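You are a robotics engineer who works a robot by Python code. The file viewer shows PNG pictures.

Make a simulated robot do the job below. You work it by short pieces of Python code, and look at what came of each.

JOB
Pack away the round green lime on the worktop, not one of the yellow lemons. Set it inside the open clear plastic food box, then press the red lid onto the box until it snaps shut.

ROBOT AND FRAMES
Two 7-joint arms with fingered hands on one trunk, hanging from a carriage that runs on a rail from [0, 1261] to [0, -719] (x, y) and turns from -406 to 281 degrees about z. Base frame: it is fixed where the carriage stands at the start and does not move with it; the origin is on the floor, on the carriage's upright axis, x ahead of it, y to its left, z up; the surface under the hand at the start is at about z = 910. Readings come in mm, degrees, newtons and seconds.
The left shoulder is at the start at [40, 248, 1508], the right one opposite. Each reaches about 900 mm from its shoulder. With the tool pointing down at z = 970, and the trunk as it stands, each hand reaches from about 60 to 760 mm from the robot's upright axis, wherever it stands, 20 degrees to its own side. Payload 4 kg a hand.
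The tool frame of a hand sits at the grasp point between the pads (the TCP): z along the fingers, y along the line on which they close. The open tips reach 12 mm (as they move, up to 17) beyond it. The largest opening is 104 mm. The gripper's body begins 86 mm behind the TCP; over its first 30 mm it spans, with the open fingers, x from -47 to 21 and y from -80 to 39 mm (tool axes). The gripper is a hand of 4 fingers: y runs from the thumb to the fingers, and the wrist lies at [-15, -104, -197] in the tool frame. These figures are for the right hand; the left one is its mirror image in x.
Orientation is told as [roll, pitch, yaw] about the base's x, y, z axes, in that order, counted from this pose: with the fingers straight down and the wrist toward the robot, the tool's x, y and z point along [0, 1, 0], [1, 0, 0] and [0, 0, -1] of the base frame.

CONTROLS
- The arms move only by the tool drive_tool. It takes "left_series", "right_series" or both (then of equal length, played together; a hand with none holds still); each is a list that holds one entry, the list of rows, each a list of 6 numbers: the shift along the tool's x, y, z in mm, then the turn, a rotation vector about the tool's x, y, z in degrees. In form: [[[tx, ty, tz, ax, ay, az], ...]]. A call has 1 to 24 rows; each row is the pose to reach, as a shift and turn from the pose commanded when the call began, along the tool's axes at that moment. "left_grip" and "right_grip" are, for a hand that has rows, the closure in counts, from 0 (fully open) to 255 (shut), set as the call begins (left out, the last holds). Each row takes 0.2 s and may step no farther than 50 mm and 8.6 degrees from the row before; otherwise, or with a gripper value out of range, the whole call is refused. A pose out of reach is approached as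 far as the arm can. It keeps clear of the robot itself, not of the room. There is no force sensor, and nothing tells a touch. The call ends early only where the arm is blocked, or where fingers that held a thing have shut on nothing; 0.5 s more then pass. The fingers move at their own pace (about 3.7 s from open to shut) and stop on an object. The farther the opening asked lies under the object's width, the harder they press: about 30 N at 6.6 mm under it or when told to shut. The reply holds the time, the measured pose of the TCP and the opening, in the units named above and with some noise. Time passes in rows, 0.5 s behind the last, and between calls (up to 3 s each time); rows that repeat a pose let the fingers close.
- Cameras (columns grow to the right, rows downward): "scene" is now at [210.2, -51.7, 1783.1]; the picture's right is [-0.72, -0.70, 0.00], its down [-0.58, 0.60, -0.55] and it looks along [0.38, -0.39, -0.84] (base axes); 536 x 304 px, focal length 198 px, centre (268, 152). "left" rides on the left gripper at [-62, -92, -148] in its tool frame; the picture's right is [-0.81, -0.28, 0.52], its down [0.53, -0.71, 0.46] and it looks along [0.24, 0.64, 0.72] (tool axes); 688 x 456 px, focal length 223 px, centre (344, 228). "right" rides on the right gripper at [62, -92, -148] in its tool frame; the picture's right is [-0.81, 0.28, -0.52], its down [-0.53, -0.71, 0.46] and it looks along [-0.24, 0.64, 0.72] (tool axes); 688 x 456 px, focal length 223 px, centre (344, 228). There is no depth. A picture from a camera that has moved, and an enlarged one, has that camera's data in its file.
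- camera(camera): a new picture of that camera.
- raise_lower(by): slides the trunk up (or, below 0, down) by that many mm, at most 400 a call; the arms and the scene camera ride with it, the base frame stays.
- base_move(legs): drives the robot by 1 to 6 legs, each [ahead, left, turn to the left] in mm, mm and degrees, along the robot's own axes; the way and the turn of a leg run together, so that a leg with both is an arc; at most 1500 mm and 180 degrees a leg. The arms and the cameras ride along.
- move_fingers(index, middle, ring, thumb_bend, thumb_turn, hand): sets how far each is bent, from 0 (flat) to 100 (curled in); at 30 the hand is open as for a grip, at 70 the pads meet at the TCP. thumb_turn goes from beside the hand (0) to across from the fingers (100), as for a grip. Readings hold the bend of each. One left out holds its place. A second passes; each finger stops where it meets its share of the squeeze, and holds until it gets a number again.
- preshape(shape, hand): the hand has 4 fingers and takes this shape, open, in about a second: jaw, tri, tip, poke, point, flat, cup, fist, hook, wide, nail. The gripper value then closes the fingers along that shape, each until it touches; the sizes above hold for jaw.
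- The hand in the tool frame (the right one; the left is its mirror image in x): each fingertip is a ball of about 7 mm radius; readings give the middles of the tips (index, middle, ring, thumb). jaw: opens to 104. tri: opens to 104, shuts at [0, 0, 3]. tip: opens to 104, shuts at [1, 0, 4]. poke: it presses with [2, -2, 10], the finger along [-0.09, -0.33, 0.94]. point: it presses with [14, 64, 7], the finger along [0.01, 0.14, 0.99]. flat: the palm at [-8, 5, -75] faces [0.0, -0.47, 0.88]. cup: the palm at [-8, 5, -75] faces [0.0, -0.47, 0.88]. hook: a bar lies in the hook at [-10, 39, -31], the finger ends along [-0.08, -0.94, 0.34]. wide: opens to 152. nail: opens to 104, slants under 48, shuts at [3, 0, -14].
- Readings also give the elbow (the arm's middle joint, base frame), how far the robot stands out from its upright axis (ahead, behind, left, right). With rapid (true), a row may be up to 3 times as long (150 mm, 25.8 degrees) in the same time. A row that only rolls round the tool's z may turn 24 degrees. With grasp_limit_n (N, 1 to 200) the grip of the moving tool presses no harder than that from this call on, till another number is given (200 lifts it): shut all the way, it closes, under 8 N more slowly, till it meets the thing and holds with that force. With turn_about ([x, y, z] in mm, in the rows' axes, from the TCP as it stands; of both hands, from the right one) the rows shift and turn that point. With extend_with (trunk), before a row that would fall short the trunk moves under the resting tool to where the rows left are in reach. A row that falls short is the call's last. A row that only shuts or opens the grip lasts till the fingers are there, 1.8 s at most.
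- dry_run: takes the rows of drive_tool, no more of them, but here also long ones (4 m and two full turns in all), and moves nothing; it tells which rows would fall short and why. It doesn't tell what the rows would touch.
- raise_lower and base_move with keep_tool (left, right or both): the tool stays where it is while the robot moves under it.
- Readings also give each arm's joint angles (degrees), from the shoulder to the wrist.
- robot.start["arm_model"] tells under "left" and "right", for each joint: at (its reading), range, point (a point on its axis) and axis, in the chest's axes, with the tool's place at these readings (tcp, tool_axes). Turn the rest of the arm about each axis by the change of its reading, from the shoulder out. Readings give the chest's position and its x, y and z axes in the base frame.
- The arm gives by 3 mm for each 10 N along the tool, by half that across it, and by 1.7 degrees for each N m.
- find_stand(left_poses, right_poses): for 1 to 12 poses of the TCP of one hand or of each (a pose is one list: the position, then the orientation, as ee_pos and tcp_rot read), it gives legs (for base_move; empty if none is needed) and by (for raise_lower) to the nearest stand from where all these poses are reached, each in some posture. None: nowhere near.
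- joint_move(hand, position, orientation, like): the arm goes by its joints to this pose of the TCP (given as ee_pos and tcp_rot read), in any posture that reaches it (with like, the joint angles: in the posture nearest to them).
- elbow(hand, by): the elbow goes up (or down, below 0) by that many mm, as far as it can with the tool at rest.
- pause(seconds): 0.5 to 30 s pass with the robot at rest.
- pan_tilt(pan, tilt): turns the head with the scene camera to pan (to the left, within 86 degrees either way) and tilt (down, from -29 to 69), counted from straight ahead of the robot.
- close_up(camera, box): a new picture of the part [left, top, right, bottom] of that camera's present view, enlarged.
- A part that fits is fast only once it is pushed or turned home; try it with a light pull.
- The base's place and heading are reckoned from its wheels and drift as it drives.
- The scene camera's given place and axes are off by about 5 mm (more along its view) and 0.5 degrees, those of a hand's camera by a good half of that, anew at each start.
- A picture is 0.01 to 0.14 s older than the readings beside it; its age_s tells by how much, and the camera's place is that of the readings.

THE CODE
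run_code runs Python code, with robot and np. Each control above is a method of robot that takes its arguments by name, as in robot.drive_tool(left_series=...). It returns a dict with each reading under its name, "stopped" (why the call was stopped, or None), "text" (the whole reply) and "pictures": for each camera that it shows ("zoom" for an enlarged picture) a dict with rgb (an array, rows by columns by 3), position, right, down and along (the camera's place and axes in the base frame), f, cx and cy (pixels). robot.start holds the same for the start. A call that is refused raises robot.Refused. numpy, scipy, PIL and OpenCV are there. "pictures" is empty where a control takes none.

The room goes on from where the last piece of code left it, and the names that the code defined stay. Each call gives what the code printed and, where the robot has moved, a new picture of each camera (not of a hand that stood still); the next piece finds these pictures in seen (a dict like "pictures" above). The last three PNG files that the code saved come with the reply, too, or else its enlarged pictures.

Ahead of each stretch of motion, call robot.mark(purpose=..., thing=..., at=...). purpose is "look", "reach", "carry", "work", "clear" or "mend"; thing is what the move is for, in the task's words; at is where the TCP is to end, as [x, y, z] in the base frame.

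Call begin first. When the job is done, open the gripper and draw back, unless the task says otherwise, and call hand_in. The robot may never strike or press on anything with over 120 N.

Request:
begin()

```text
The code runs in /workdir/runs/start0.
clock: 0.0
left_ee_pos: [495.7, -55.8, 1226.2]
left_tcp_rot: [0.1, 0.0, 0.0]
left_grip_width: 103.8
left_shape: jaw
left_bend: [30.0, 30.0, 30.0, 30.0, 97.0]
left_fingertips: [[-4.6, 58.2, 3.0], [10.6, 58.6, 4.0], [28.6, 60.0, 0.3], [0.8, -58.4, 2.3]]
left_joint angles: [39.1, 4.0, -54.4, 104.5, 4.2, -102.5, 55.3]
left_elbow: [256.8, 244.8, 1268.3]
right_ee_pos: [336.2, -397.8, 1211.9]
right_tcp_rot: [0.1, 0.0, -0.1]
right_grip_width: 103.6
right_shape: jaw
right_bend: [30.0, 30.0, 30.0, 30.0, 97.0]
right_fingertips: [[6.7, 57.4, 2.1], [-11.0, 58.9, 3.5], [-28.9, 58.8, 0.3], [-0.3, -59.2, 2.1]]
right_joint angles: [-38.1, 34.4, 36.7, 143.6, 45.6, -76.3, 9.5]
right_elbow: [-98.3, -445.5, 1289.4]
trunk travel left (down, up): [-630.0, 133.0]
robot x, y, heading: [1.8, 5.9, 0.1]
stands out: [573.0, 171.0, 321.0, 525.0]
chest position: [0.6, 0.6, 1508.1]
chest axes: [[1.0, 0.0, 0.0], [0.0, 1.0, 0.0], [0.0, 0.0, 1.0]]
head pan, tilt: [-45.9, 56.8]
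at 0 s; pictures: scene, right, left
```

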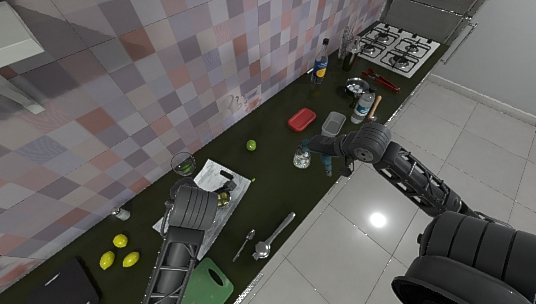

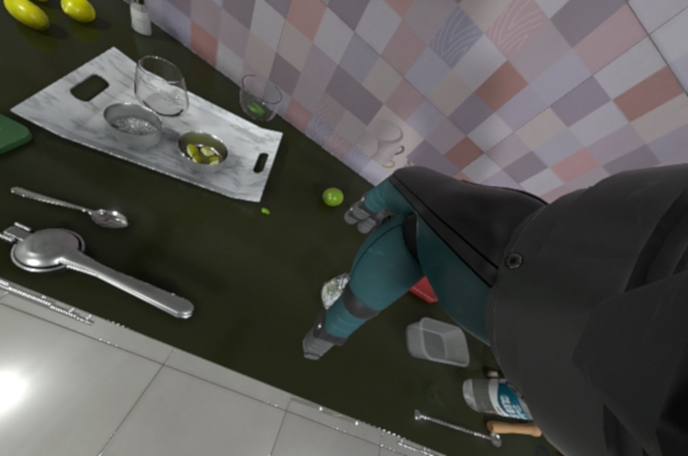

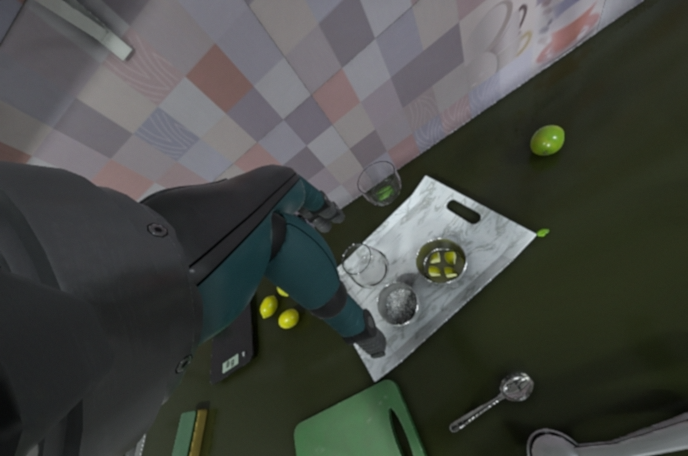

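```python
print(robot.start.keys())
print(robot.start['arm_model'])
P=robot.start['pictures']
for k,v in P.items():
    print(k,{a:b for a,b in v.items() if a!='rgb'})
r1=robot.close_up(camera='scene',box=[270,85,390,175])
print(r1['text'])
print({a:b for a,b in r1['pictures']['zoom'].items() if a!='rgb'}, r1['pictures']['zoom']['rgb'].shape)
r2=robot.close_up(camera='scene',box=[215,115,325,185])
r3=robot.close_up(camera='right',box=[380,260,540,440])
```

```text
dict_keys(['stopped', 'text', 'clock', 'left_ee_pos', 'left_tcp_rot', 'left_grip_width', 'left_shape', 'left_bend', 'left_fingertips', 'left_joint angles', 'left_elbow', 'right_ee_pos', 'right_tcp_rot', 'right_grip_width', 'right_shape', 'right_bend', 'right_fingertips', 'right_joint angles', 'right_elbow', 'trunk travel left (down, up)', 'robot x, y, heading', 'stands out', 'chest position', 'chest axes', 'head pan, tilt', 'pictures', 'arm_model'])
{'left': {'at': [39.12, 4.03, -54.4, 104.55, 4.17, -102.48, 55.3], 'range': [[-66.0, 170.0], [-23.0, 147.0], [-147.0, 147.0], [2.0, 144.0], [-164.0, 164.0], [-115.0, 115.0], [-172.0, 172.0]], 'point': [[40.0, 176.5, 0.0], [40.0, 248.3, 0.0], [101.3, 255.1, -75.3], [259.2, 246.1, -241.1], [317.1, 151.7, -204.7], [392.1, -40.2, -83.5], [425.2, -40.2, -127.4]], 'axis': [[0.0, -1.0, 0.0], [0.7758, 0.0, 0.631], [-0.6294, -0.0703, 0.7739], [-0.605, -0.5807, -0.5448], [-0.3139, 0.8028, -0.507], [-0.6566, -0.5692, -0.4948], [-0.6017, -0.0001, 0.7987]], 'slides': [False, False, False, False, False, False, False], 'tcp': [496.5, -55.2, -280.7], 'tool_axes': [[0.0, 1.0, 0.0001], [1.0, 0.0, -0.0001], [-0.0001, 0.0001, -1.0]]}, 'right': {'at': [-38.09, 34.36, 36.73, 143.57, 45.61, -76.26, 9.54], 'range': [[-66.0, 170.0], [-23.0, 147.0], [-147.0, 147.0], [2.0, 144.0], [-164.0, 164.0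], [-115.0, 115.0], [-172.0, 172.0]], 'point': [[40.0, -176.5, 0.0], [40.0, -248.3, 0.0], [-9.6, -303.2, -63.2], [-99.4, -446.6, -217.9], [14.2, -451.0, -191.9], [231.2, -412.5, -99.4], [264.3, -412.5, -143.3]], 'axis': [[0.0, -1.0, 0.0], [-0.7871, 0.0, 0.6169], [-0.5093, -0.5643, -0.6498], [-0.1916, -0.6617, 0.7249], [0.908, 0.1609, 0.3869], [0.1322, -0.9862, 0.0997], [0.6018, -0.0001, -0.7986]], 'slides': [False, False, False, False, False, False, False], 'tcp': [335.6, -397.6, -296.6], 'tool_axes': [[0.0001, 1.0, 0.0], [1.0, -0.0001, 0.0], [0.0, 0.0, -1.0]]}}
scene {'position': array([ 210.2,  -51.7, 1783.1]), 'right': array([-0.7176, -0.6965,  0.    ]), 'down': array([-0.583 ,  0.6007, -0.5471]), 'along': array([ 0.381 , -0.3926, -0.8371]), 'f': 197.8, 'cx': 268.0, 'cy': 152.0, 'age_s': 0.032}
right {'position': array([ 243.8, -336.8, 1358.6]), 'right': array([ 0.2745, -0.8101,  0.518 ]), 'down': array([-0.7132, -0.5328, -0.4554]), 'along': array([ 0.6449, -0.2445, -0.7241]), 'f': 222.7, 'cx': 344.0, 'cy': 228.0, 'age_s': 0.043}
left {'position': array([ 403.8, -116.8, 1374.9]), 'right': array([-0.2739, -0.8104, -0.5178]), 'down': array([-0.7143,  0.532 , -0.4548]), 'along': array([ 0.6441,  0.2452, -0.7246]), 'f': 222.7, 'cx': 344.0, 'cy': 228.0, 'age_s': 0.027}
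3.38 times; it has an f, cx and cy of its own
{'position': array([ 210.2,  -51.7, 1783.1]), 'right': array([-0.7176, -0.6965,  0.    ]), 'down': array([-0.583 ,  0.6007, -0.5471]), 'along': array([ 0.381 , -0.3926, -0.8371]), 'f': 668.1, 'cx': 58.6, 'cy': 226.3, 'age_s': 0.032} (304, 536, 3)
at 0 s; pictures: 002_zoom.png, 003_zoom.png, 004_zoom.png
```

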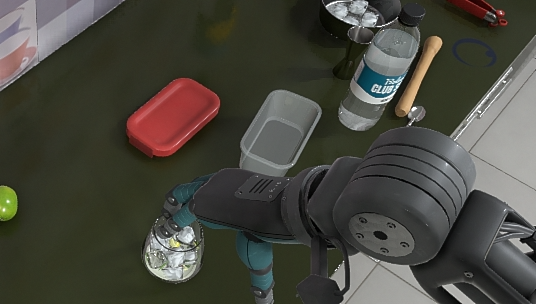

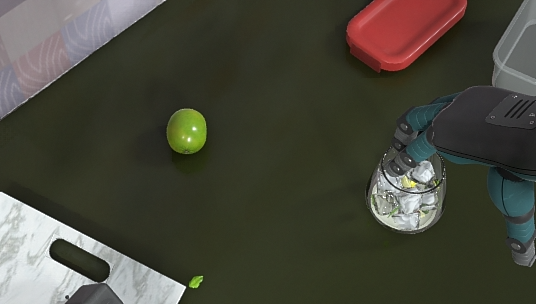

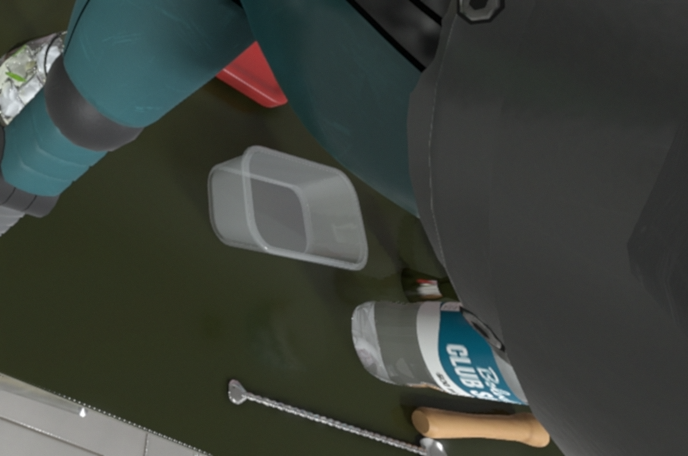

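```python
from PIL import Image, ImageDraw
import cv2
from scipy.spatial.transform import Rotation as Rot
def ray(c,u,v):
    d=np.array(c['along'])+np.array(c['right'])*(u-c['cx'])/c['f']+np.array(c['down'])*(v-c['cy'])/c['f']
    return np.array(c['position'],float),d/np.linalg.norm(d)
def atz(c,u,v,z):
    o,d=ray(c,u,v); return o+d*(z-o[2])/d[2]
def proj(c,p):
    q=np.array(p,float)-c['position']
    z=q@c['along']
    return np.stack([c['cx']+c['f']*(q@c['right'])/z,c['cy']+c['f']*(q@c['down'])/z],-1)
def tri(*obs):
    A=np.zeros((3,3));b=np.zeros(3)
    for c,u,v in obs:
        o,d=ray(c,u,v);M=np.eye(3)-np.outer(d,d);A+=M;b+=M@o
    p=np.linalg.solve(A,b)
    return p,[np.round(proj(c,p)-[u,v],1) for c,u,v in obs]
def zoom(cam,box):
    return robot.close_up(camera=cam,box=box)['pictures']['zoom']
def save(c,name,s=2):
    im=Image.fromarray(c['rgb'].astype(np.uint8)); im=im.resize((im.width*s,im.height*s),Image.BICUBIC); im.save(name)
Z={}
Z['lid']=zoom('scene',[257,94,347,145])
Z['box']=zoom('scene',[290,98,380,149])
Z['boxr']=zoom('right',[380,305,495,381])
for k in Z: save(Z[k],k+'.png')
print('lime',tri((P['scene'],251.5,145.5),(P['left'],547,140),(P['right'],333,197)))
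for n,(u,v) in dict(lid=(302,119),box=(333,124),glass=(301,160),bottle=(358,117)).items():
    print(n,atz(P['scene'],u,v,920))
```

```text
lime (array([ 686.48771203, -415.34965289,  942.92361212]), [array([-0.5, -0.5]), array([1.9, 1.3]), array([-0.1, -0.1])])
lid [ 620.92407596 -760.55731996  920.        ]
box [ 468.92278879 -854.42303954  920.        ]
glass [ 448.97102598 -538.38916039  920.        ]
bottle [  394.00042844 -1002.83650792   920.        ]
at 0 s; pictures: lid.png, box.png, boxr.png
```

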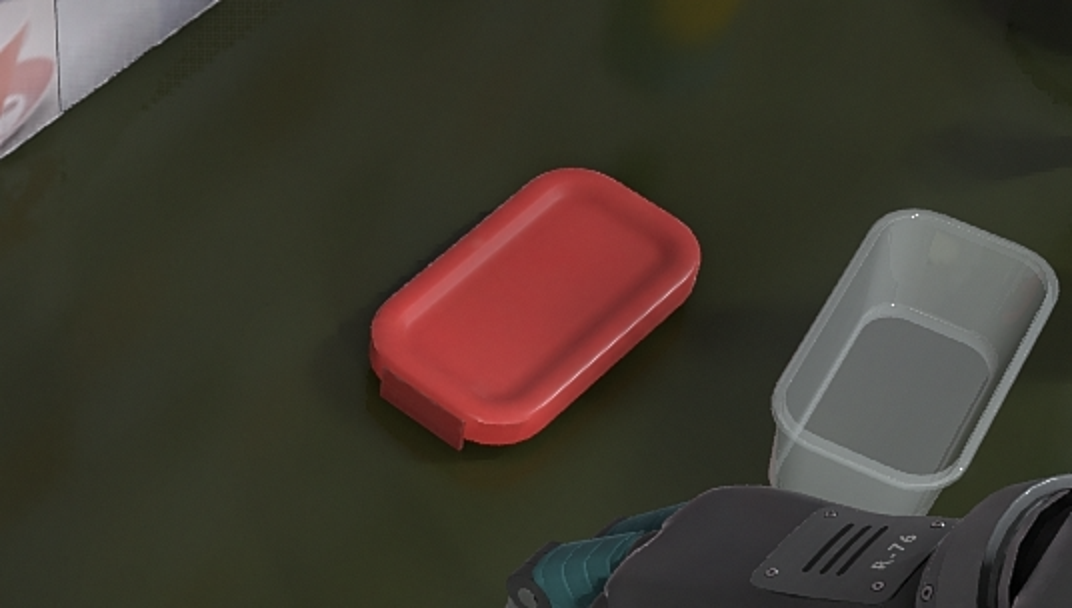

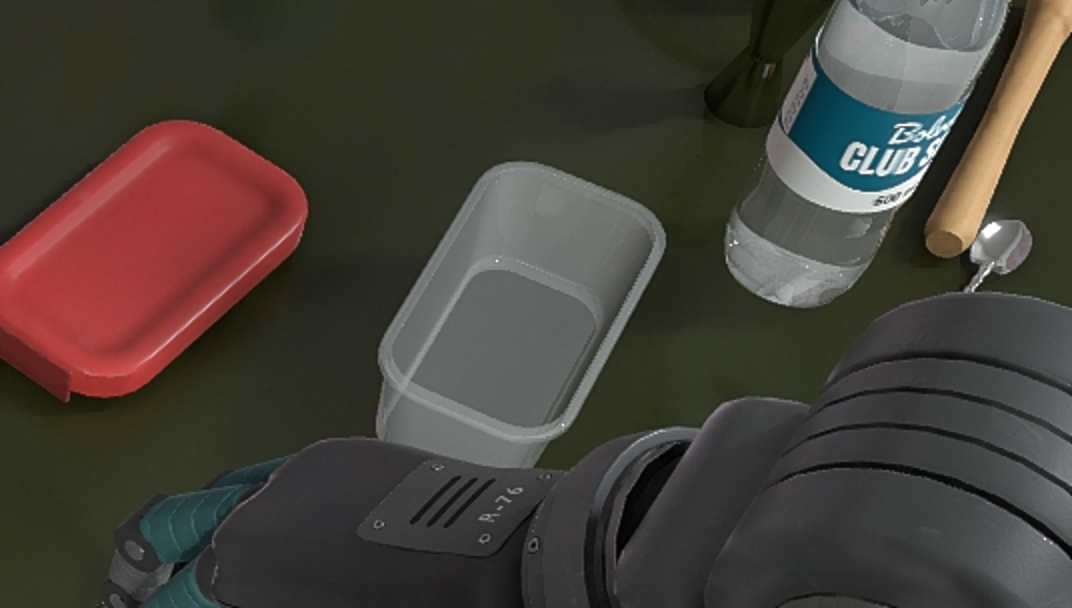

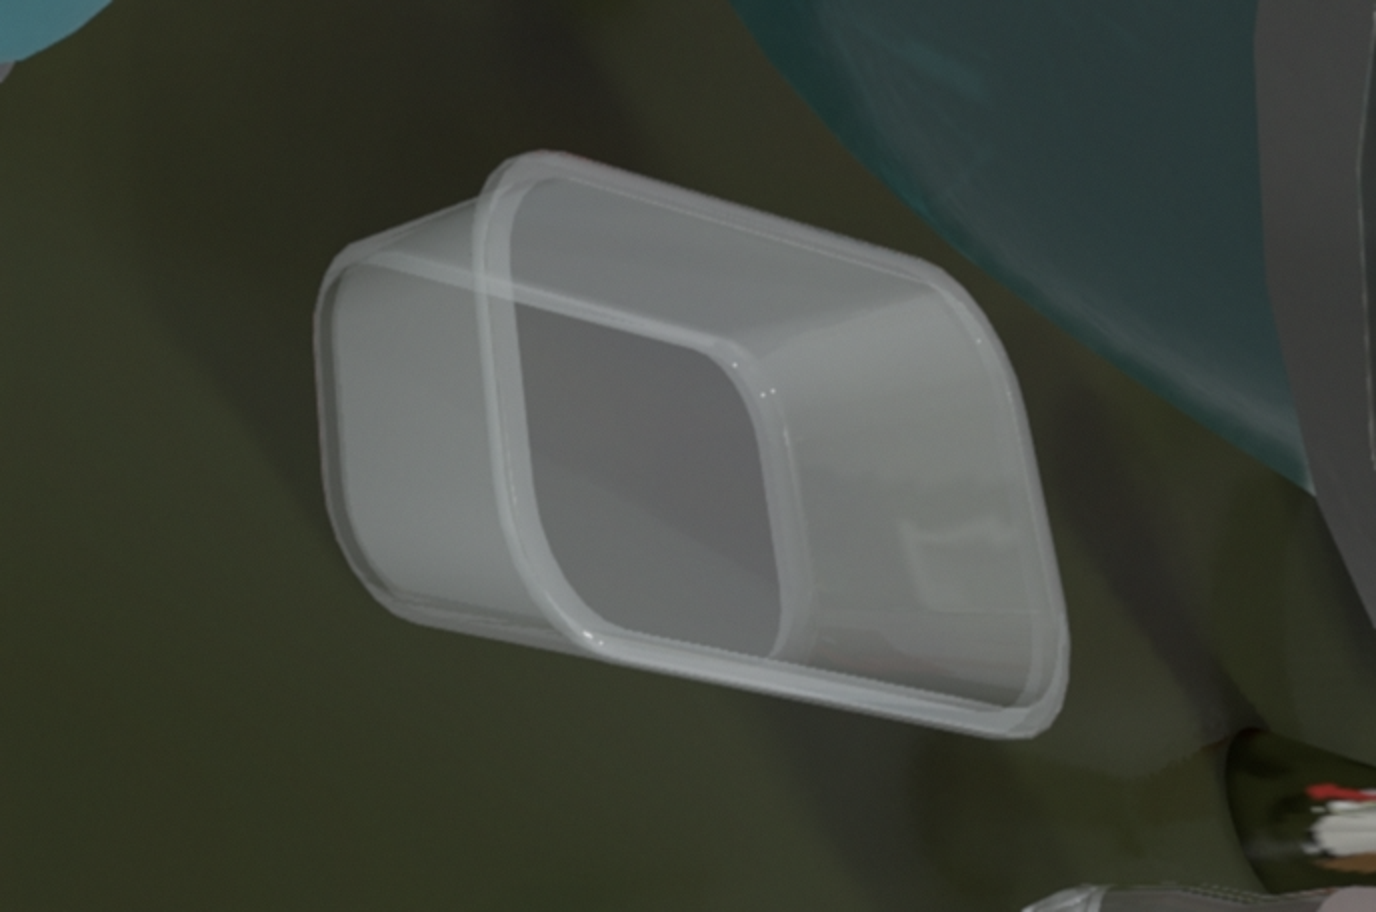

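```python
from scipy.optimize import least_squares
def sdf(p,cx,cy,th,L,W,r):
    t=np.radians(th); d=p[...,:2]-[cx,cy]
    a=d[...,0]*np.cos(t)+d[...,1]*np.sin(t); b=-d[...,0]*np.sin(t)+d[...,1]*np.cos(t)
    q=np.stack([abs(a)-(W/2-r),abs(b)-(L/2-r)],-1)
    return np.linalg.norm(np.maximum(q,0),axis=-1)+np.minimum(q.max(-1),0)-r
def outline(cx,cy,th,L,W,r,z,n=8):
    pts=[]
    for k,(sx,sy) in enumerate([(1,1),(-1,1),(-1,-1),(1,-1)]):
        for a in np.linspace(k*90,k*90+90,n):
            pts.append([sx*(W/2-r)+r*np.cos(np.radians(a)),sy*(L/2-r)+r*np.sin(np.radians(a))])
    pts=np.array(pts+[pts[0]]);t=np.radians(th)
    R=np.array([[np.cos(t),-np.sin(t)],[np.sin(t),np.cos(t)]])
    return np.c_[pts@R.T+[cx,cy],np.full(len(pts),z)]
bs=np.array([(512,161),(540,164),(600,188),(640,206),(662,228),(666,245),(655,270),(620,333),(580,405),(562,434),(530,443),(495,437),(440,412),(400,390),(380,365),(380,345),(400,312),(440,243),(478,180),(495,165)])/2
br=np.array([(545,150),(600,164),(760,210),(920,258),(965,288),(1000,338),(1022,400),(1045,510),(1068,630),(1066,700),(1030,738),(990,737),(800,698),(610,660),(560,630),(520,570),(497,500),(485,380),(473,240),(480,195),(505,163)])/2
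def res(x):
    return np.r_[sdf(np.array([atz(Z['box'],u,v,x[6]) for u,v in bs]),*x[:6]),sdf(np.array([atz(Z['boxr'],u,v,x[6]) for u,v in br]),*x[:6])]
s=least_squares(res,[450,-810,0,140,90,20,970]);print(s.x.round(1),s.fun.round(1))
for c,pp in ((Z['box'],bs),(Z['boxr'],br)):
  for z in (970,980,990):
    s=least_squares(lambda x:sdf(np.array([atz(c,u,v,z) for u,v in pp]),*x),[450,-810,0,140,90,20]);print(z,s.x.round(1),s.fun.std().round(2))
bb=np.array([(345,248),(320,285),(314,330),(318,420),(326,510),(355,575),(410,620),(500,640),(520,288),(620,313),(720,340),(770,385),(795,470),(808,580)])/2
s=least_squares(lambda x:sdf(np.array([atz(Z['boxr'],u,v,912) for u,v in bb]),*x),[450,-810,0,140,90,20]);print('bottom',s.x.round(1),s.fun.std().round(2))
ls=np.array([(575,168),(610,177),(680,218),(699,245),(690,272),(620,335),(540,407),(505,422),(470,415),(390,368),(372,335),(385,305),(460,238),(535,180)])/2
for z in (920,925,930):
    s=least_squares(lambda x:sdf(np.array([atz(Z['lid'],u,v,z) for u,v in ls]),*x),[620,-760,0,140,90,20]);print('lid',z,s.x.round(1),s.fun.std().round(2))
Z['lime_s']=zoom('scene',[207,120,297,171])
Z['lime_l']=zoom('left',[490,102,605,178])
Z['lime_r']=zoom('right',[275,159,390,235])
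for k in ('lime_s','lime_l','lime_r'): save(Z[k],k+'.png',1)
```

```text
[ 455.8 -809.8   12.5  163.8   89.    22.9  975.8] [ 0.5  2.9  2.9  2.8  3.7  4.1  4.   3.6  3.1  2.6 -0.4 -1.4 -1.9 -4.2
 -5.3 -3.9 -3.8 -3.1 -2.9 -1.   2.9  3.4  3.8  3.9  1.7 -0.5 -2.4 -2.4
 -2.8 -5.1 -4.8 -3.6 -3.7 -3.6 -2.5 -0.2  2.6  2.7  2.7  2.9  2.3]
970 [ 454.7 -818.7   12.7  166.    90.1   25.4] 0.48
980 [ 451.7 -809.2   12.7  163.9   89.    25.1] 0.47
990 [ 448.7 -799.8   12.7  161.9   87.9   24.8] 0.47
970 [ 462.  -813.7   12.9  166.7   90.3   26.4] 0.26
980 [ 456.3 -801.5   12.9  162.4   88.    25.8] 0.25
990 [ 450.7 -789.2   12.9  158.1   85.7   25.1] 0.24
bottom [ 463.1 -818.8   12.4  148.9   71.1   20.3] 0.49
lid 920 [ 6.242e+02 -7.653e+02  4.000e-01  1.755e+02  9.600e+01  3.020e+01] 0.76
lid 925 [ 6.218e+02 -7.612e+02  4.000e-01  1.745e+02  9.550e+01  3.010e+01] 0.76
lid 930 [ 6.194e+02 -7.571e+02  4.000e-01  1.735e+02  9.490e+01  2.990e+01] 0.75
at 0 s; pictures: lime_s.png, lime_l.png, lime_r.png
```

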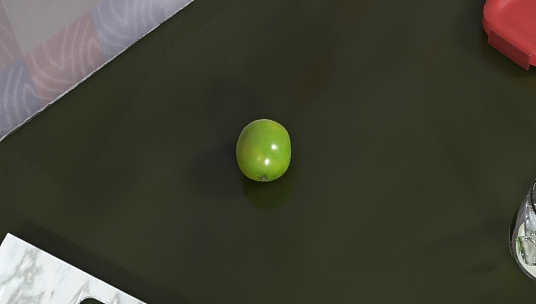

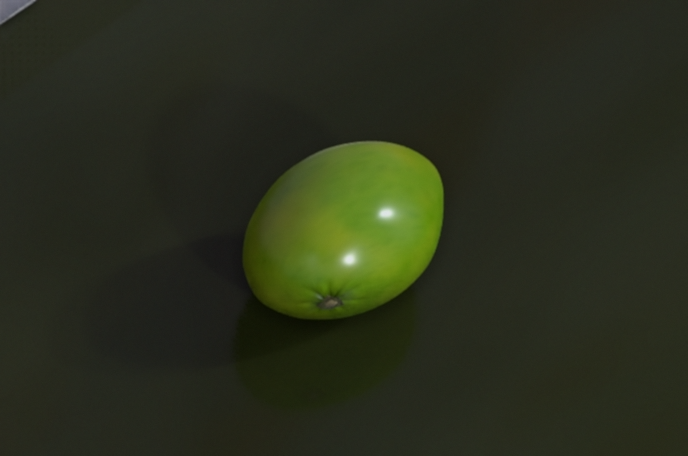

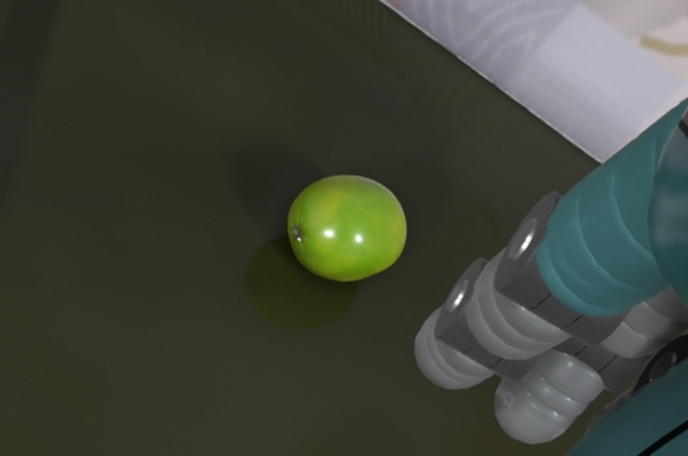

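```python
def limecont(c):
    im=c['rgb'].astype(int)
    m=((im[...,1]-im[...,2])>38)&(im[...,1]>62)
    m=cv2.morphologyEx(m.astype(np.uint8),cv2.MORPH_CLOSE,np.ones((5,5)))
    cs,_=cv2.findContours(m,cv2.RETR_EXTERNAL,cv2.CHAIN_APPROX_NONE)
    cc=max(cs,key=cv2.contourArea); return cv2.convexHull(cc)[:,0,:].astype(float)
obs=[]
for k in ('lime_s','lime_l','lime_r'):
    h=limecont(Z[k]);e=cv2.fitEllipse(h.astype(np.float32));print(k,e);obs.append((Z[k],)+e[0])
pl,e=tri(*obs);print(pl,e)
print('hand cams',tri(*obs[1:]))
print('stem',tri((Z['lime_s'],264,177),(Z['lime_l'],331,302),(Z['lime_r'],296,234)))
for k in ('lime_s','lime_l','lime_r'):
    h=limecont(Z[k]); ds=np.array([ray(Z[k],u,v)[1] for u,v in h]); o=Z[k]['position']; m=ds.mean(0);m/=np.linalg.norm(m)
    a=np.cross(m,[0,0,1]);a/=np.linalg.norm(a);b=np.cross(m,a);D=np.linalg.norm(pl-o)
    q=np.c_[ds@a/(ds@m),ds@b/(ds@m)]*D
    print(k,cv2.fitEllipse(q.astype(np.float32)))
print('wall',atz(Z['lime_s'],0,141,910),atz(Z['lime_s'],192,0,910),atz(Z['lime_r'],380,0,910),atz(Z['lime_r'],600,163,910))
print('front',atz(P['scene'],237,300,910),atz(P['scene'],342,175,910))
Z['g']=zoom('scene',[270,20,420,180]);save(Z['g'],'g.png',3)
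print({a:b for a,b in Z['g'].items() if a!='rgb'})
save(P['scene'],'scene.png',3)
```

```text
lime_s ((263.96783447265625, 150.37696838378906), (55.598663330078125, 63.179195404052734), 8.372001647949219)
lime_l ((347.80279541015625, 229.05372619628906), (162.2094268798828, 211.33963012695312), 57.210289001464844)
lime_r ((346.2355041503906, 228.1553955078125), (105.01319122314453, 120.24244689941406), 98.41158294677734)
[ 686.13387548 -415.45730874  943.43852002] [array([-1.8, -1.7]), array([6.2, 5.7]), array([ 0.7, -0.7])]
hand cams (array([ 689.44954948, -416.50002349,  941.1903097 ]), [array([-0.5,  4.1]), array([ 2.4, -1.2])])
stem (array([ 668.55939088, -397.245162  ,  939.32522237]), [array([-2.9, -1.6]), array([9.4, 4.9]), array([0.7, 0. ])])
lime_s ((-0.8870880603790283, 0.7287821769714355), (48.298831939697266, 55.083370208740234), 15.589559555053711)
lime_l ((-1.3558859825134277, -0.2637479603290558), (46.284488677978516, 52.66408920288086), 175.12106323242188)
lime_r ((-0.3167627453804016, -0.260643869638443), (47.29359436035156, 54.49228286743164), 55.31699752807617)
wall [ 882.63322304 -269.56757941  910.        ] [ 886.43123075 -504.92846473  910.        ] [ 891.25833444 -381.3903976   910.        ] [ 892.13919129 -541.51494929  910.        ]
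front [250.29934464  64.59149909 910.        ] [ 253.57231351 -617.13757478  910.        ]
{'position': array([ 210.2,  -51.7, 1783.1]), 'right': array([-0.7176, -0.6965,  0.    ]), 'down': array([-0.583 ,  0.6007, -0.5471]), 'along': array([ 0.381 , -0.3926, -0.8371]), 'f': 375.8, 'cx': 121.7, 'cy': 250.8, 'age_s': 0.032}
at 0 s; pictures: g.png, scene.png
```

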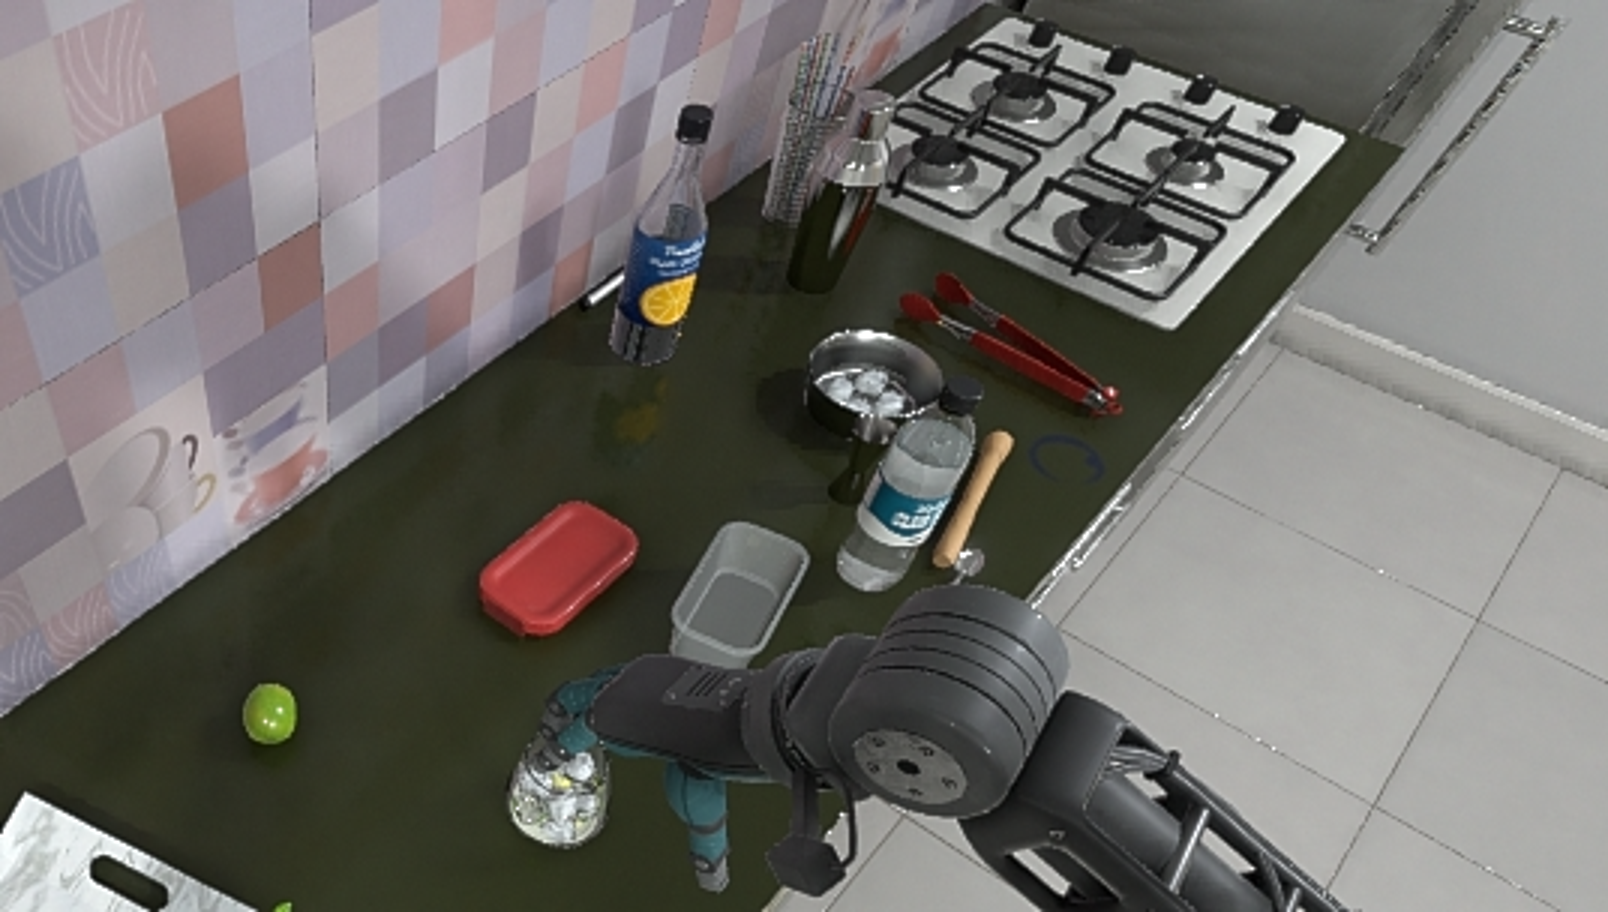

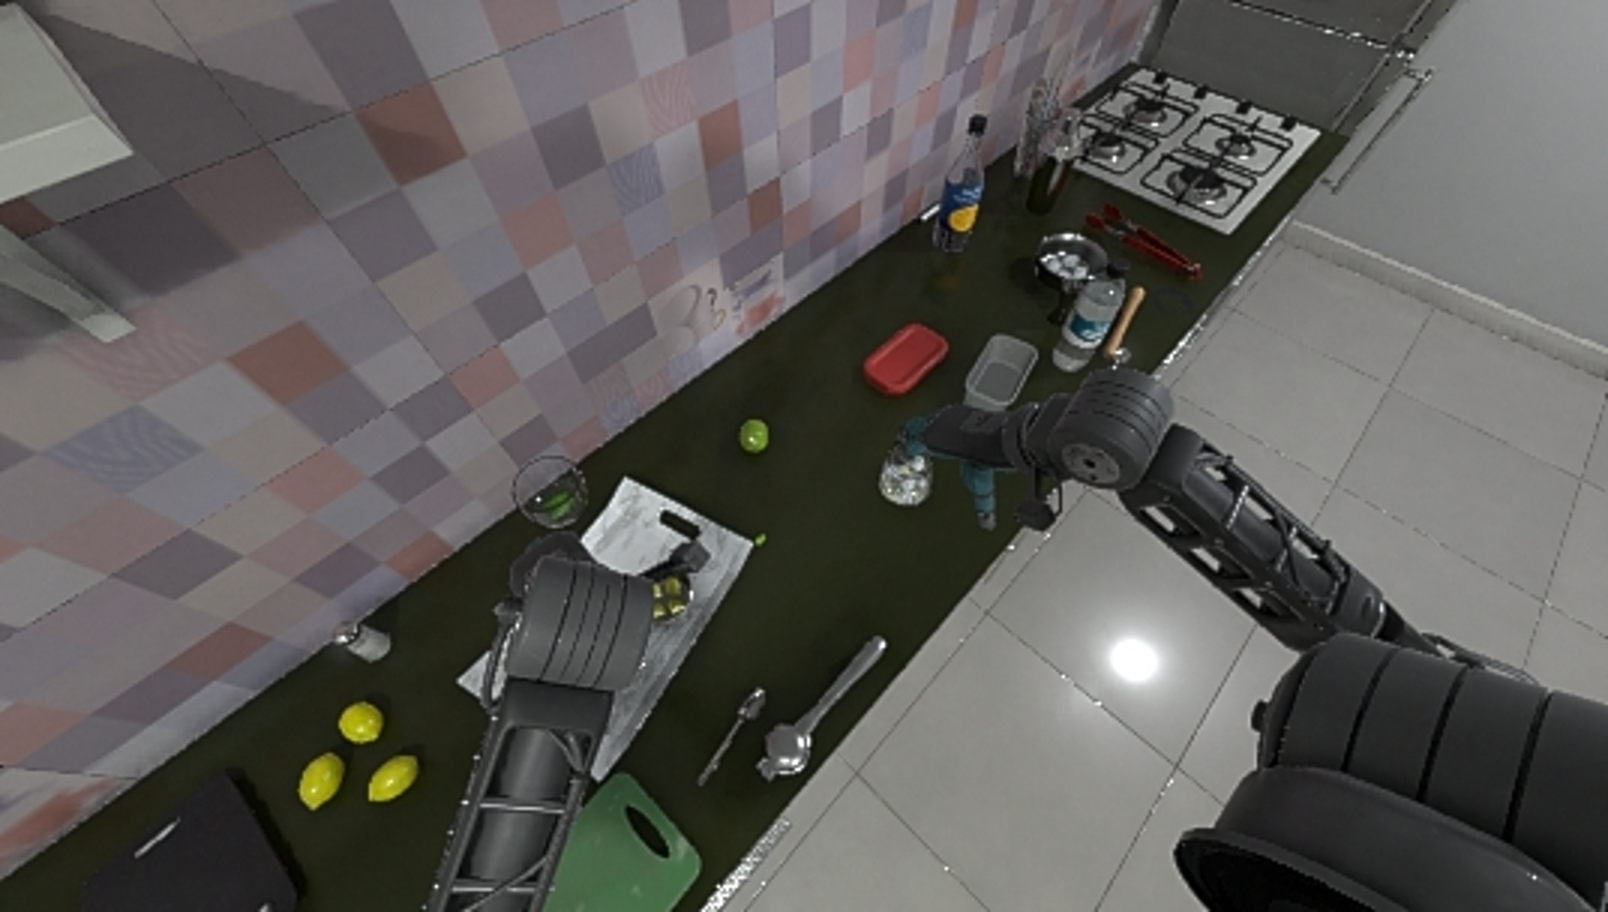

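```python
R0=np.array([[0,1,0],[1,0,0],[0,0,-1]],float).T
def Rm(rpy): return Rot.from_euler('xyz',rpy,degrees=True).as_matrix()@R0
def rel(p0,Ra,p,Rb):
    return list(Ra.T@(np.array(p,float)-p0))+list(Rot.from_matrix(Ra.T@Rb).as_rotvec(degrees=True))
r=robot.camera(camera='scene');print(r.keys());print(r['text'])
print(robot.find_stand(right_poses=[[689,-416,940,0,0,-45],[689,-416,1040,0,0,-45]])['text'])
print(robot.find_stand(right_poses=[[458,-812,940,0,0,-77],[458,-812,1060,0,0,-77],[622,-755,922,0,0,0],[458,-812,980,0,0,13]])['text'])
print(robot.find_stand(right_poses=[[689,-416,940,0,0,-45],[458,-812,940,0,0,-77],[458,-812,1060,0,0,-77],[622,-755,922,0,0,0],[458,-812,980,0,0,13]])['text'])
p0=np.array([335.8,-397.6,1211.6])
print(robot.dry_run(right_series=[[rel(p0,Rm([0,0,0]),[689,-416,1140],Rm([0,0,-45])),rel(p0,Rm([0,0,0]),[689,-416,1040],Rm([0,0,-45])),
  rel(p0,Rm([0,0,0]),[689,-416,1140],Rm([0,0,-45])),rel(p0,Rm([0,0,0]),[458,-412,1140],Rm([0,0,-77])),rel(p0,Rm([0,0,0]),[458,-412,1040],Rm([0,0,-77])),rel(p0,Rm([0,0,0]),[458,-412,1140],Rm([0,0,-77])),
  rel(p0,Rm([0,0,0]),[622,-355,1100],Rm([0,0,0])),rel(p0,Rm([0,0,0]),[622,-355,1020],Rm([0,0,0])),rel(p0,Rm([0,0,0]),[458,-412,1080],Rm([0,0,13]))]])['text'])
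g=Z['g']
b=atz(g,874/3,562/3,912);print('bottle',b)
for z in (1100,1120,1140,1160): print(z,atz(g,964/3,386/3,z))
print('glass',atz(g,558/3,808/3,912),[atz(g,566/3,762/3,z) for z in (980,1000,1020)])
print('tonic',atz(g,645/3,340/3,912))
```

```text
dict_keys(['stopped', 'text', 'taken', 'pictures'])
taken
legs: [[0.0, 0.0, 15.0]]
by: -200.0
legs: [[-0.1, -300.4, 0.0]]
by: -300.0
legs: [[-0.1, -225.4, 0.0], [0.0, 0.0, 15.0]]
by: -200.0
every row is in reach
right fingertips at the last pose, as now bent (base frame): [[513.0, -393.0, 1076.0], [518.0, -409.0, 1075.0], [522.0, -426.0, 1079.0], [400.0, -425.0, 1077.0]]
bottle [ 392.13955701 -997.35862046  912.        ]
1100 [  406.30115455 -1044.10507505  1100.        ]
1120 [  400.55964805 -1015.04915132  1120.        ]
1140 [ 394.81814155 -985.99322758 1140.        ]
1160 [ 389.07663505 -956.93730385 1160.        ]
glass [ 441.52951535 -537.76390352  912.        ] [array([ 446.96398709, -539.80383602,  980.        ]), array([ 441.06773539, -527.64834266, 1000.        ]), array([ 435.17148369, -515.49284929, 1020.        ])]
tonic [  779.2446641  -1125.58583535   912.        ]
at 0 s; pictures: scene
```

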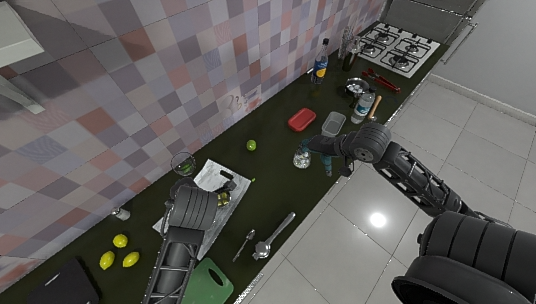

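```python
AM=robot.start['arm_model']['right']
def fk(q,full=False):
    R=np.eye(3);t=np.zeros(3);pts=[]
    for i in range(7):
        a=np.array(AM['axis'][i]);p=np.array(AM['point'][i]);pts.append(R@p+t)
        Ri=Rot.from_rotvec(a/np.linalg.norm(a)*np.radians(q[i]-AM['at'][i])).as_matrix()
        t=R@(p-Ri@p)+t;R=R@Ri
    out=(R@np.array(AM['tcp'])+t,R@np.array(AM['tool_axes']).T)
    return out+(pts,) if full else out
def ik(p,R,q0,chest):
    lo,hi=np.array(AM['range']).T
    def f(q):
        a,b=fk(q); return np.r_[a+chest-p,Rot.from_matrix(b.T@R).as_rotvec(degrees=True)*5,(q-q0)*0.02,(q-(lo+hi)/2)*0.01]
    s=least_squares(f,np.clip(q0,lo+.1,hi-.1),bounds=(lo,hi));return s.x,np.linalg.norm(s.fun[:6])
for dz,by in ((130,-350),(130,-420)):
  q=np.array(AM['at'])
  for p,y,b in [([689,-416,1020],-45,0),([689,-416,940],-45,0),([689,-416,1050],-45,0),([458,-812,1050],-77,by),([458,-812,942],-77,by),([458,-812,1050],-77,by),([622,-755,1000],0,by),([622,-755,920],0,by),([458,-812,1020],13,by),([458,-812,980],13,by)]:
    ch=np.array([0,b,1508-dz]);q,e=ik(np.array(p),Rm([0,0,y]),q,ch);print(p,y,q.round(0),round(e,2),(fk(q,1)[2][3]+ch).round(0))
  print()
```

```text
[689, -416, 1020] -45 [ 38.  15.  -3.  68. -10. -78.  41.] 0.02 [ 259. -329. 1150.]
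[689, -416, 940] -45 [ 37.  14.  -4.  57. -12. -67.  46.] 0.0 [ 253. -322. 1143.]
[689, -416, 1050] -45 [ 40.  15.  -3.  70. -10. -82.  40.] 0.0 [ 264. -332. 1157.]
[458, -812, 1050] -77 [   9.    9.   13.  114.  -27. -106.   51.] 0.01 [ 121. -657. 1068.]
[458, -812, 942] -77 [  3.   6.  14. 104. -28. -90.  59.] 0.0 [  85. -637. 1058.]
[458, -812, 1050] -77 [  10.    7.   14.  114.  -29. -105.   49.] 0.0 [ 124. -646. 1067.]
[622, -755, 1000] 0 [ 22.  19.   8.  85.  21. -73.  -9.] 0.01 [ 183. -707. 1106.]
[622, -755, 920] 0 [ 19.  20.   3.  76.  24. -61.  -9.] 0.0 [ 170. -713. 1102.]
[458, -812, 1020] 13 [ -8.  32.  24. 110.  49. -77. -21.] 0.01 [  31. -781. 1109.]
[458, -812, 980] 13 [-11.  34.  21. 107.  50. -69. -21.] 0.0 [  18. -789. 1115.]

[689, -416, 1020] -45 [ 38.  15.  -3.  68. -10. -78.  41.] 0.02 [ 259. -329. 1150.]
[689, -416, 940] -45 [ 37.  14.  -4.  57. -12. -67.  46.] 0.0 [ 253. -322. 1143.]
[689, -416, 1050] -45 [ 40.  15.  -3.  70. -10. -82.  40.] 0.0 [ 264. -332. 1157.]
[458, -812, 1050] -77 [   9.    6.    4.  117.  -32. -111.   57.] 0.01 [ 119. -703. 1064.]
[458, -812, 942] -77 [  1.   3.   5. 107. -32. -95.  65.] 0.0 [  78. -688. 1055.]
[458, -812, 1050] -77 [   9.    3.    5.  117.  -34. -109.   55.] 0.0 [ 120. -691. 1063.]
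[622, -755, 1000] 0 [ 21.  16.   0.  90.  16. -74.  -0.] 0.01 [ 179. -759. 1098.]
[622, -755, 920] 0 [ 18.  18.  -4.  81.  18. -62.   1.] 0.0 [ 166. -765. 1093.]
[458, -812, 1020] 13 [-10.  33.  16. 118.  43. -75.  -9.] 0.01 [  24. -851. 1108.]
[458, -812, 980] 13 [-13.  36.  12. 114.  43. -67.  -8.] 0.0 [  12. -863. 1118.]
at 0 s; pictures: none, as the robot has not moved
```

```python
from scipy.interpolate import BSpline
CMD={'p':np.array([335.9,-397.6,1211.7]),'R':Rm([0,0,0])}
LOG=[]
def show(r):
    LOG.append(r)
    print({k:r[k] for k in ('stopped','clock','right_ee_pos','right_tcp_rot','right_grip_width','right_bend','right_fingertips','right_joint angles','chest position','robot x, y, heading') if k in r})
def plan(wps,step=40,astep=7,n=None):
    # wps: control points [x,y,z,roll,pitch,yaw]; smooth spline from the commanded pose, eased at both ends
    e0=Rot.from_matrix(CMD['R']@R0.T).as_euler('xyz',degrees=True)
    C=np.array([np.r_[CMD['p'],e0]]+[np.array(w,float) for w in wps]);k=min(2,len(C)-1)
    kn=np.r_[[0]*k,np.linspace(0,1,len(C)-k+1),[1]*k];S=BSpline(kn,C,k)(np.linspace(0,1,400))
    d=np.diff(S,axis=0);s=np.r_[0,np.cumsum(np.maximum(np.linalg.norm(d[:,:3],axis=1)/step,np.linalg.norm(d[:,3:],axis=1)/astep))]
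    if n is None: n=int(np.clip(np.ceil(s[-1]*1.3),2,24))
    t=np.arange(1,n+1)/n;t=0.45*t+0.55*(3*t*t-2*t**3)
    return np.array([np.interp(t*s[-1],s,S[:,j]) for j in range(6)]).T
def run(poses,grip=None,dry=False,**kw):
    rows=[rel(CMD['p'],CMD['R'],w[:3],Rm(w[3:])) for w in poses]
    rows=[[float(x) for x in r] for r in rows]
    if dry: print(robot.dry_run(right_series=[rows])['text']);return
    if grip is not None: kw['right_grip']=int(grip)
    r=robot.drive_tool(right_series=[rows],**kw)
    if r['stopped'] is None: CMD['p']=np.array(poses[-1][:3],float);CMD['R']=Rm(poses[-1][3:])
    else: print(r['text']);CMD['p']=np.array(r['right_ee_pos'],float);CMD['R']=Rm(r['right_tcp_rot'])
    show(r);return r
robot.mark(purpose='reach',thing='green lime',at=[690,-415,940])
r=robot.raise_lower(by=-110);show(r)
r2=robot.preshape(shape='tri',hand='right');show(r2)
CMD['p']=(np.array(r['right_ee_pos'])+np.array(r2['right_ee_pos'])+CMD['p']-[0,0,110])/3
r=run(plan([[670,-414,1100,0,0,-45],[690,-415,1005,0,0,-45]]),grip=45)
```

```text
{'stopped': None, 'clock': 1.9, 'right_ee_pos': [335.4, -397.7, 1102.8], 'right_tcp_rot': [0.1, 0.0, -0.1], 'right_grip_width': 103.6, 'right_bend': [30.0, 30.0, 30.0, 30.0, 97.0], 'right_fingertips': [[6.7, 57.4, 2.1], [-11.0, 58.9, 3.5], [-28.9, 58.8, 0.3], [-0.3, -59.2, 2.1]], 'right_joint angles': [-38.0, 34.4, 36.8, 143.6, 45.7, -76.4, 9.6], 'chest position': [-0.6, -0.7, 1397.6], 'robot x, y, heading': [1.8, 5.9, 0.1]}
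{'stopped': None, 'clock': 2.8, 'right_ee_pos': [335.2, -397.8, 1102.3], 'right_tcp_rot': [0.1, 0.0, -0.1], 'right_grip_width': 102.0, 'right_bend': [31.0, 30.0, 93.0, 30.0, 97.0], 'right_fingertips': [[9.1, 58.3, 2.8], [-8.9, 58.8, 3.9], [-24.8, -7.2, -50.8], [-0.3, -59.2, 2.1]], 'right_joint angles': [-38.1, 34.4, 36.8, 143.6, 45.7, -76.3, 9.5], 'chest position': [-0.6, -0.7, 1397.5], 'robot x, y, heading': [1.8, 5.9, 0.1]}
{'stopped': None, 'clock': 5.9, 'right_ee_pos': [691.3, -415.3, 1004.0], 'right_tcp_rot': [0.0, 0.1, -45.0], 'right_grip_width': 85.6, 'right_bend': [37.0, 37.0, 95.0, 38.0, 98.0], 'right_fingertips': [[8.4, 51.0, 3.4], [-8.1, 49.6, 4.4], [-24.3, -7.2, -55.2], [-0.2, -50.1, 3.0]], 'right_joint angles': [39.4, 22.9, -18.2, 63.0, 0.7, -73.7, 51.9], 'chest position': [-0.5, -0.7, 1397.6], 'robot x, y, heading': [1.8, 5.9, 0.1]}
at 6 s; pictures: scene, right, left
```

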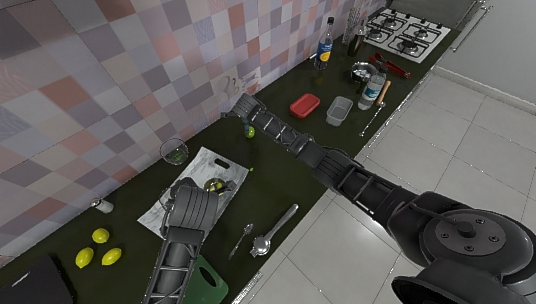

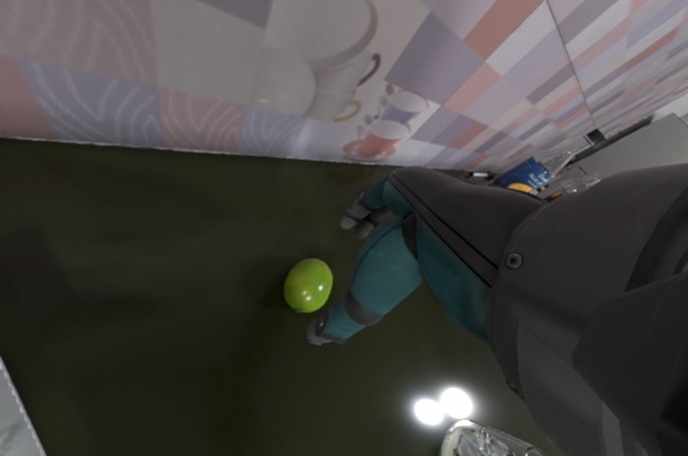

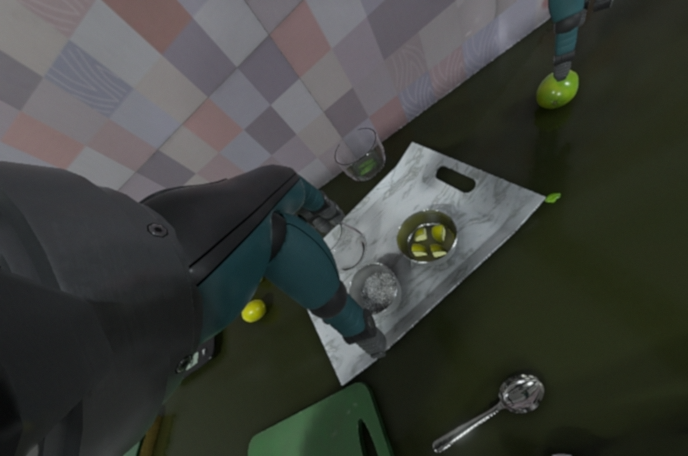

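```python
Z['lime_r2']=zoom('right',[250,247,366,324])
Z['lime_l2']=zoom('left',[500,52,615,128])
Z['bl2']=zoom('scene',[276,82,366,133])
def limedir(c):
    h=limecont(c); ds=np.array([ray(c,u,v)[1] for u,v in h]); m=ds.mean(0);m/=np.linalg.norm(m)
    for _ in range(2):
        a=np.cross(m,[0,0,1]);a/=np.linalg.norm(a);b=np.cross(m,a)
        q=np.c_[ds@a/(ds@m),ds@b/(ds@m)]*1000
        e=cv2.fitEllipse(q.astype(np.float32)); m=m+a*e[0][0]/1000+b*e[0][1]/1000;m/=np.linalg.norm(m)
    return (c,)+tuple(proj(c,c['position']+m*500)),np.array(e[1])/1000
O={k:limedir(Z[k]) for k in ('lime_s','lime_l','lime_r','lime_r2')}
for ks in (('lime_r','lime_r2'),('lime_l','lime_r2'),('lime_l','lime_r','lime_r2')):
    p,e=tri(*[O[k][0] for k in ks]);print(ks,p,e,[ (O[k][1]*np.linalg.norm(p-Z[k]['position'])).round(1) for k in O])
for z in (930,934,938,942):
    print(z,[(atz(*O[k][0],z).round(1),(O[k][1]*np.linalg.norm(atz(*O[k][0],z)-Z[k]['position'])).round(1)) for k in O])
save(Z['lime_r2'],'a.png',1);save(Z['lime_l2'],'b.png',1);save(Z['bl2'],'c.png',3)
```

```text
('lime_r', 'lime_r2') [ 698.65496223 -418.86549022  931.77470474] [array([2.7, 0.2]), array([-5.7,  4.3])] [array([49.1, 56. ]), array([47.5, 54.1]), array([48.6, 56. ]), array([49.1, 57.5])]
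('lime_l', 'lime_r2') [ 699.09940784 -423.36233546  928.86519623] [array([-5.9,  3.3]), array([ 8.4, -0.8])] [array([49.3, 56.2]), array([47.9, 54.5]), array([48.9, 56.3]), array([50. , 58.5])]
('lime_l', 'lime_r', 'lime_r2') [ 697.19323586 -419.56354741  933.22314806] [array([-11. ,   3.4]), array([4.5, 1.3]), array([3.6, 8.8])] [array([49. , 55.9]), array([47.4, 54. ]), array([48.5, 55.9]), array([48.8, 57.2])]
930 [(array([ 691.2, -421.2,  930. ]), array([49. , 55.9])), (array([ 698.3, -424.3,  930. ]), array([47.8, 54.4])), (array([ 699.6, -418. ,  930. ]), array([48.8, 56.2])), (array([ 699.3, -421.1,  930. ]), array([49.6, 58.1]))]
934 [(array([ 688.9, -419.5,  934. ]), array([48.8, 55.6])), (array([ 695.7, -421.6,  934. ]), array([47.4, 53.9])), (array([ 695.3, -417.3,  934. ]), array([48.3, 55.7])), (array([ 698.8, -419.1,  934. ]), array([48.7, 57. ]))]
938 [(array([ 686.6, -417.7,  938. ]), array([48.6, 55.4])), (array([ 693. , -418.8,  938. ]), array([47. , 53.5])), (array([ 691.1, -416.5,  938. ]), array([47.9, 55.2])), (array([ 698.3, -417. ,  938. ]), array([47.8, 56. ]))]
942 [(array([ 684.4, -416. ,  942. ]), array([48.3, 55.1])), (array([ 690.4, -416.1,  942. ]), array([46.5, 53. ])), (array([ 686.8, -415.8,  942. ]), array([47.4, 54.6])), (array([ 697.8, -415. ,  942. ]), array([46.9, 55. ]))]
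at 6 s; pictures: a.png, b.png, c.png
```

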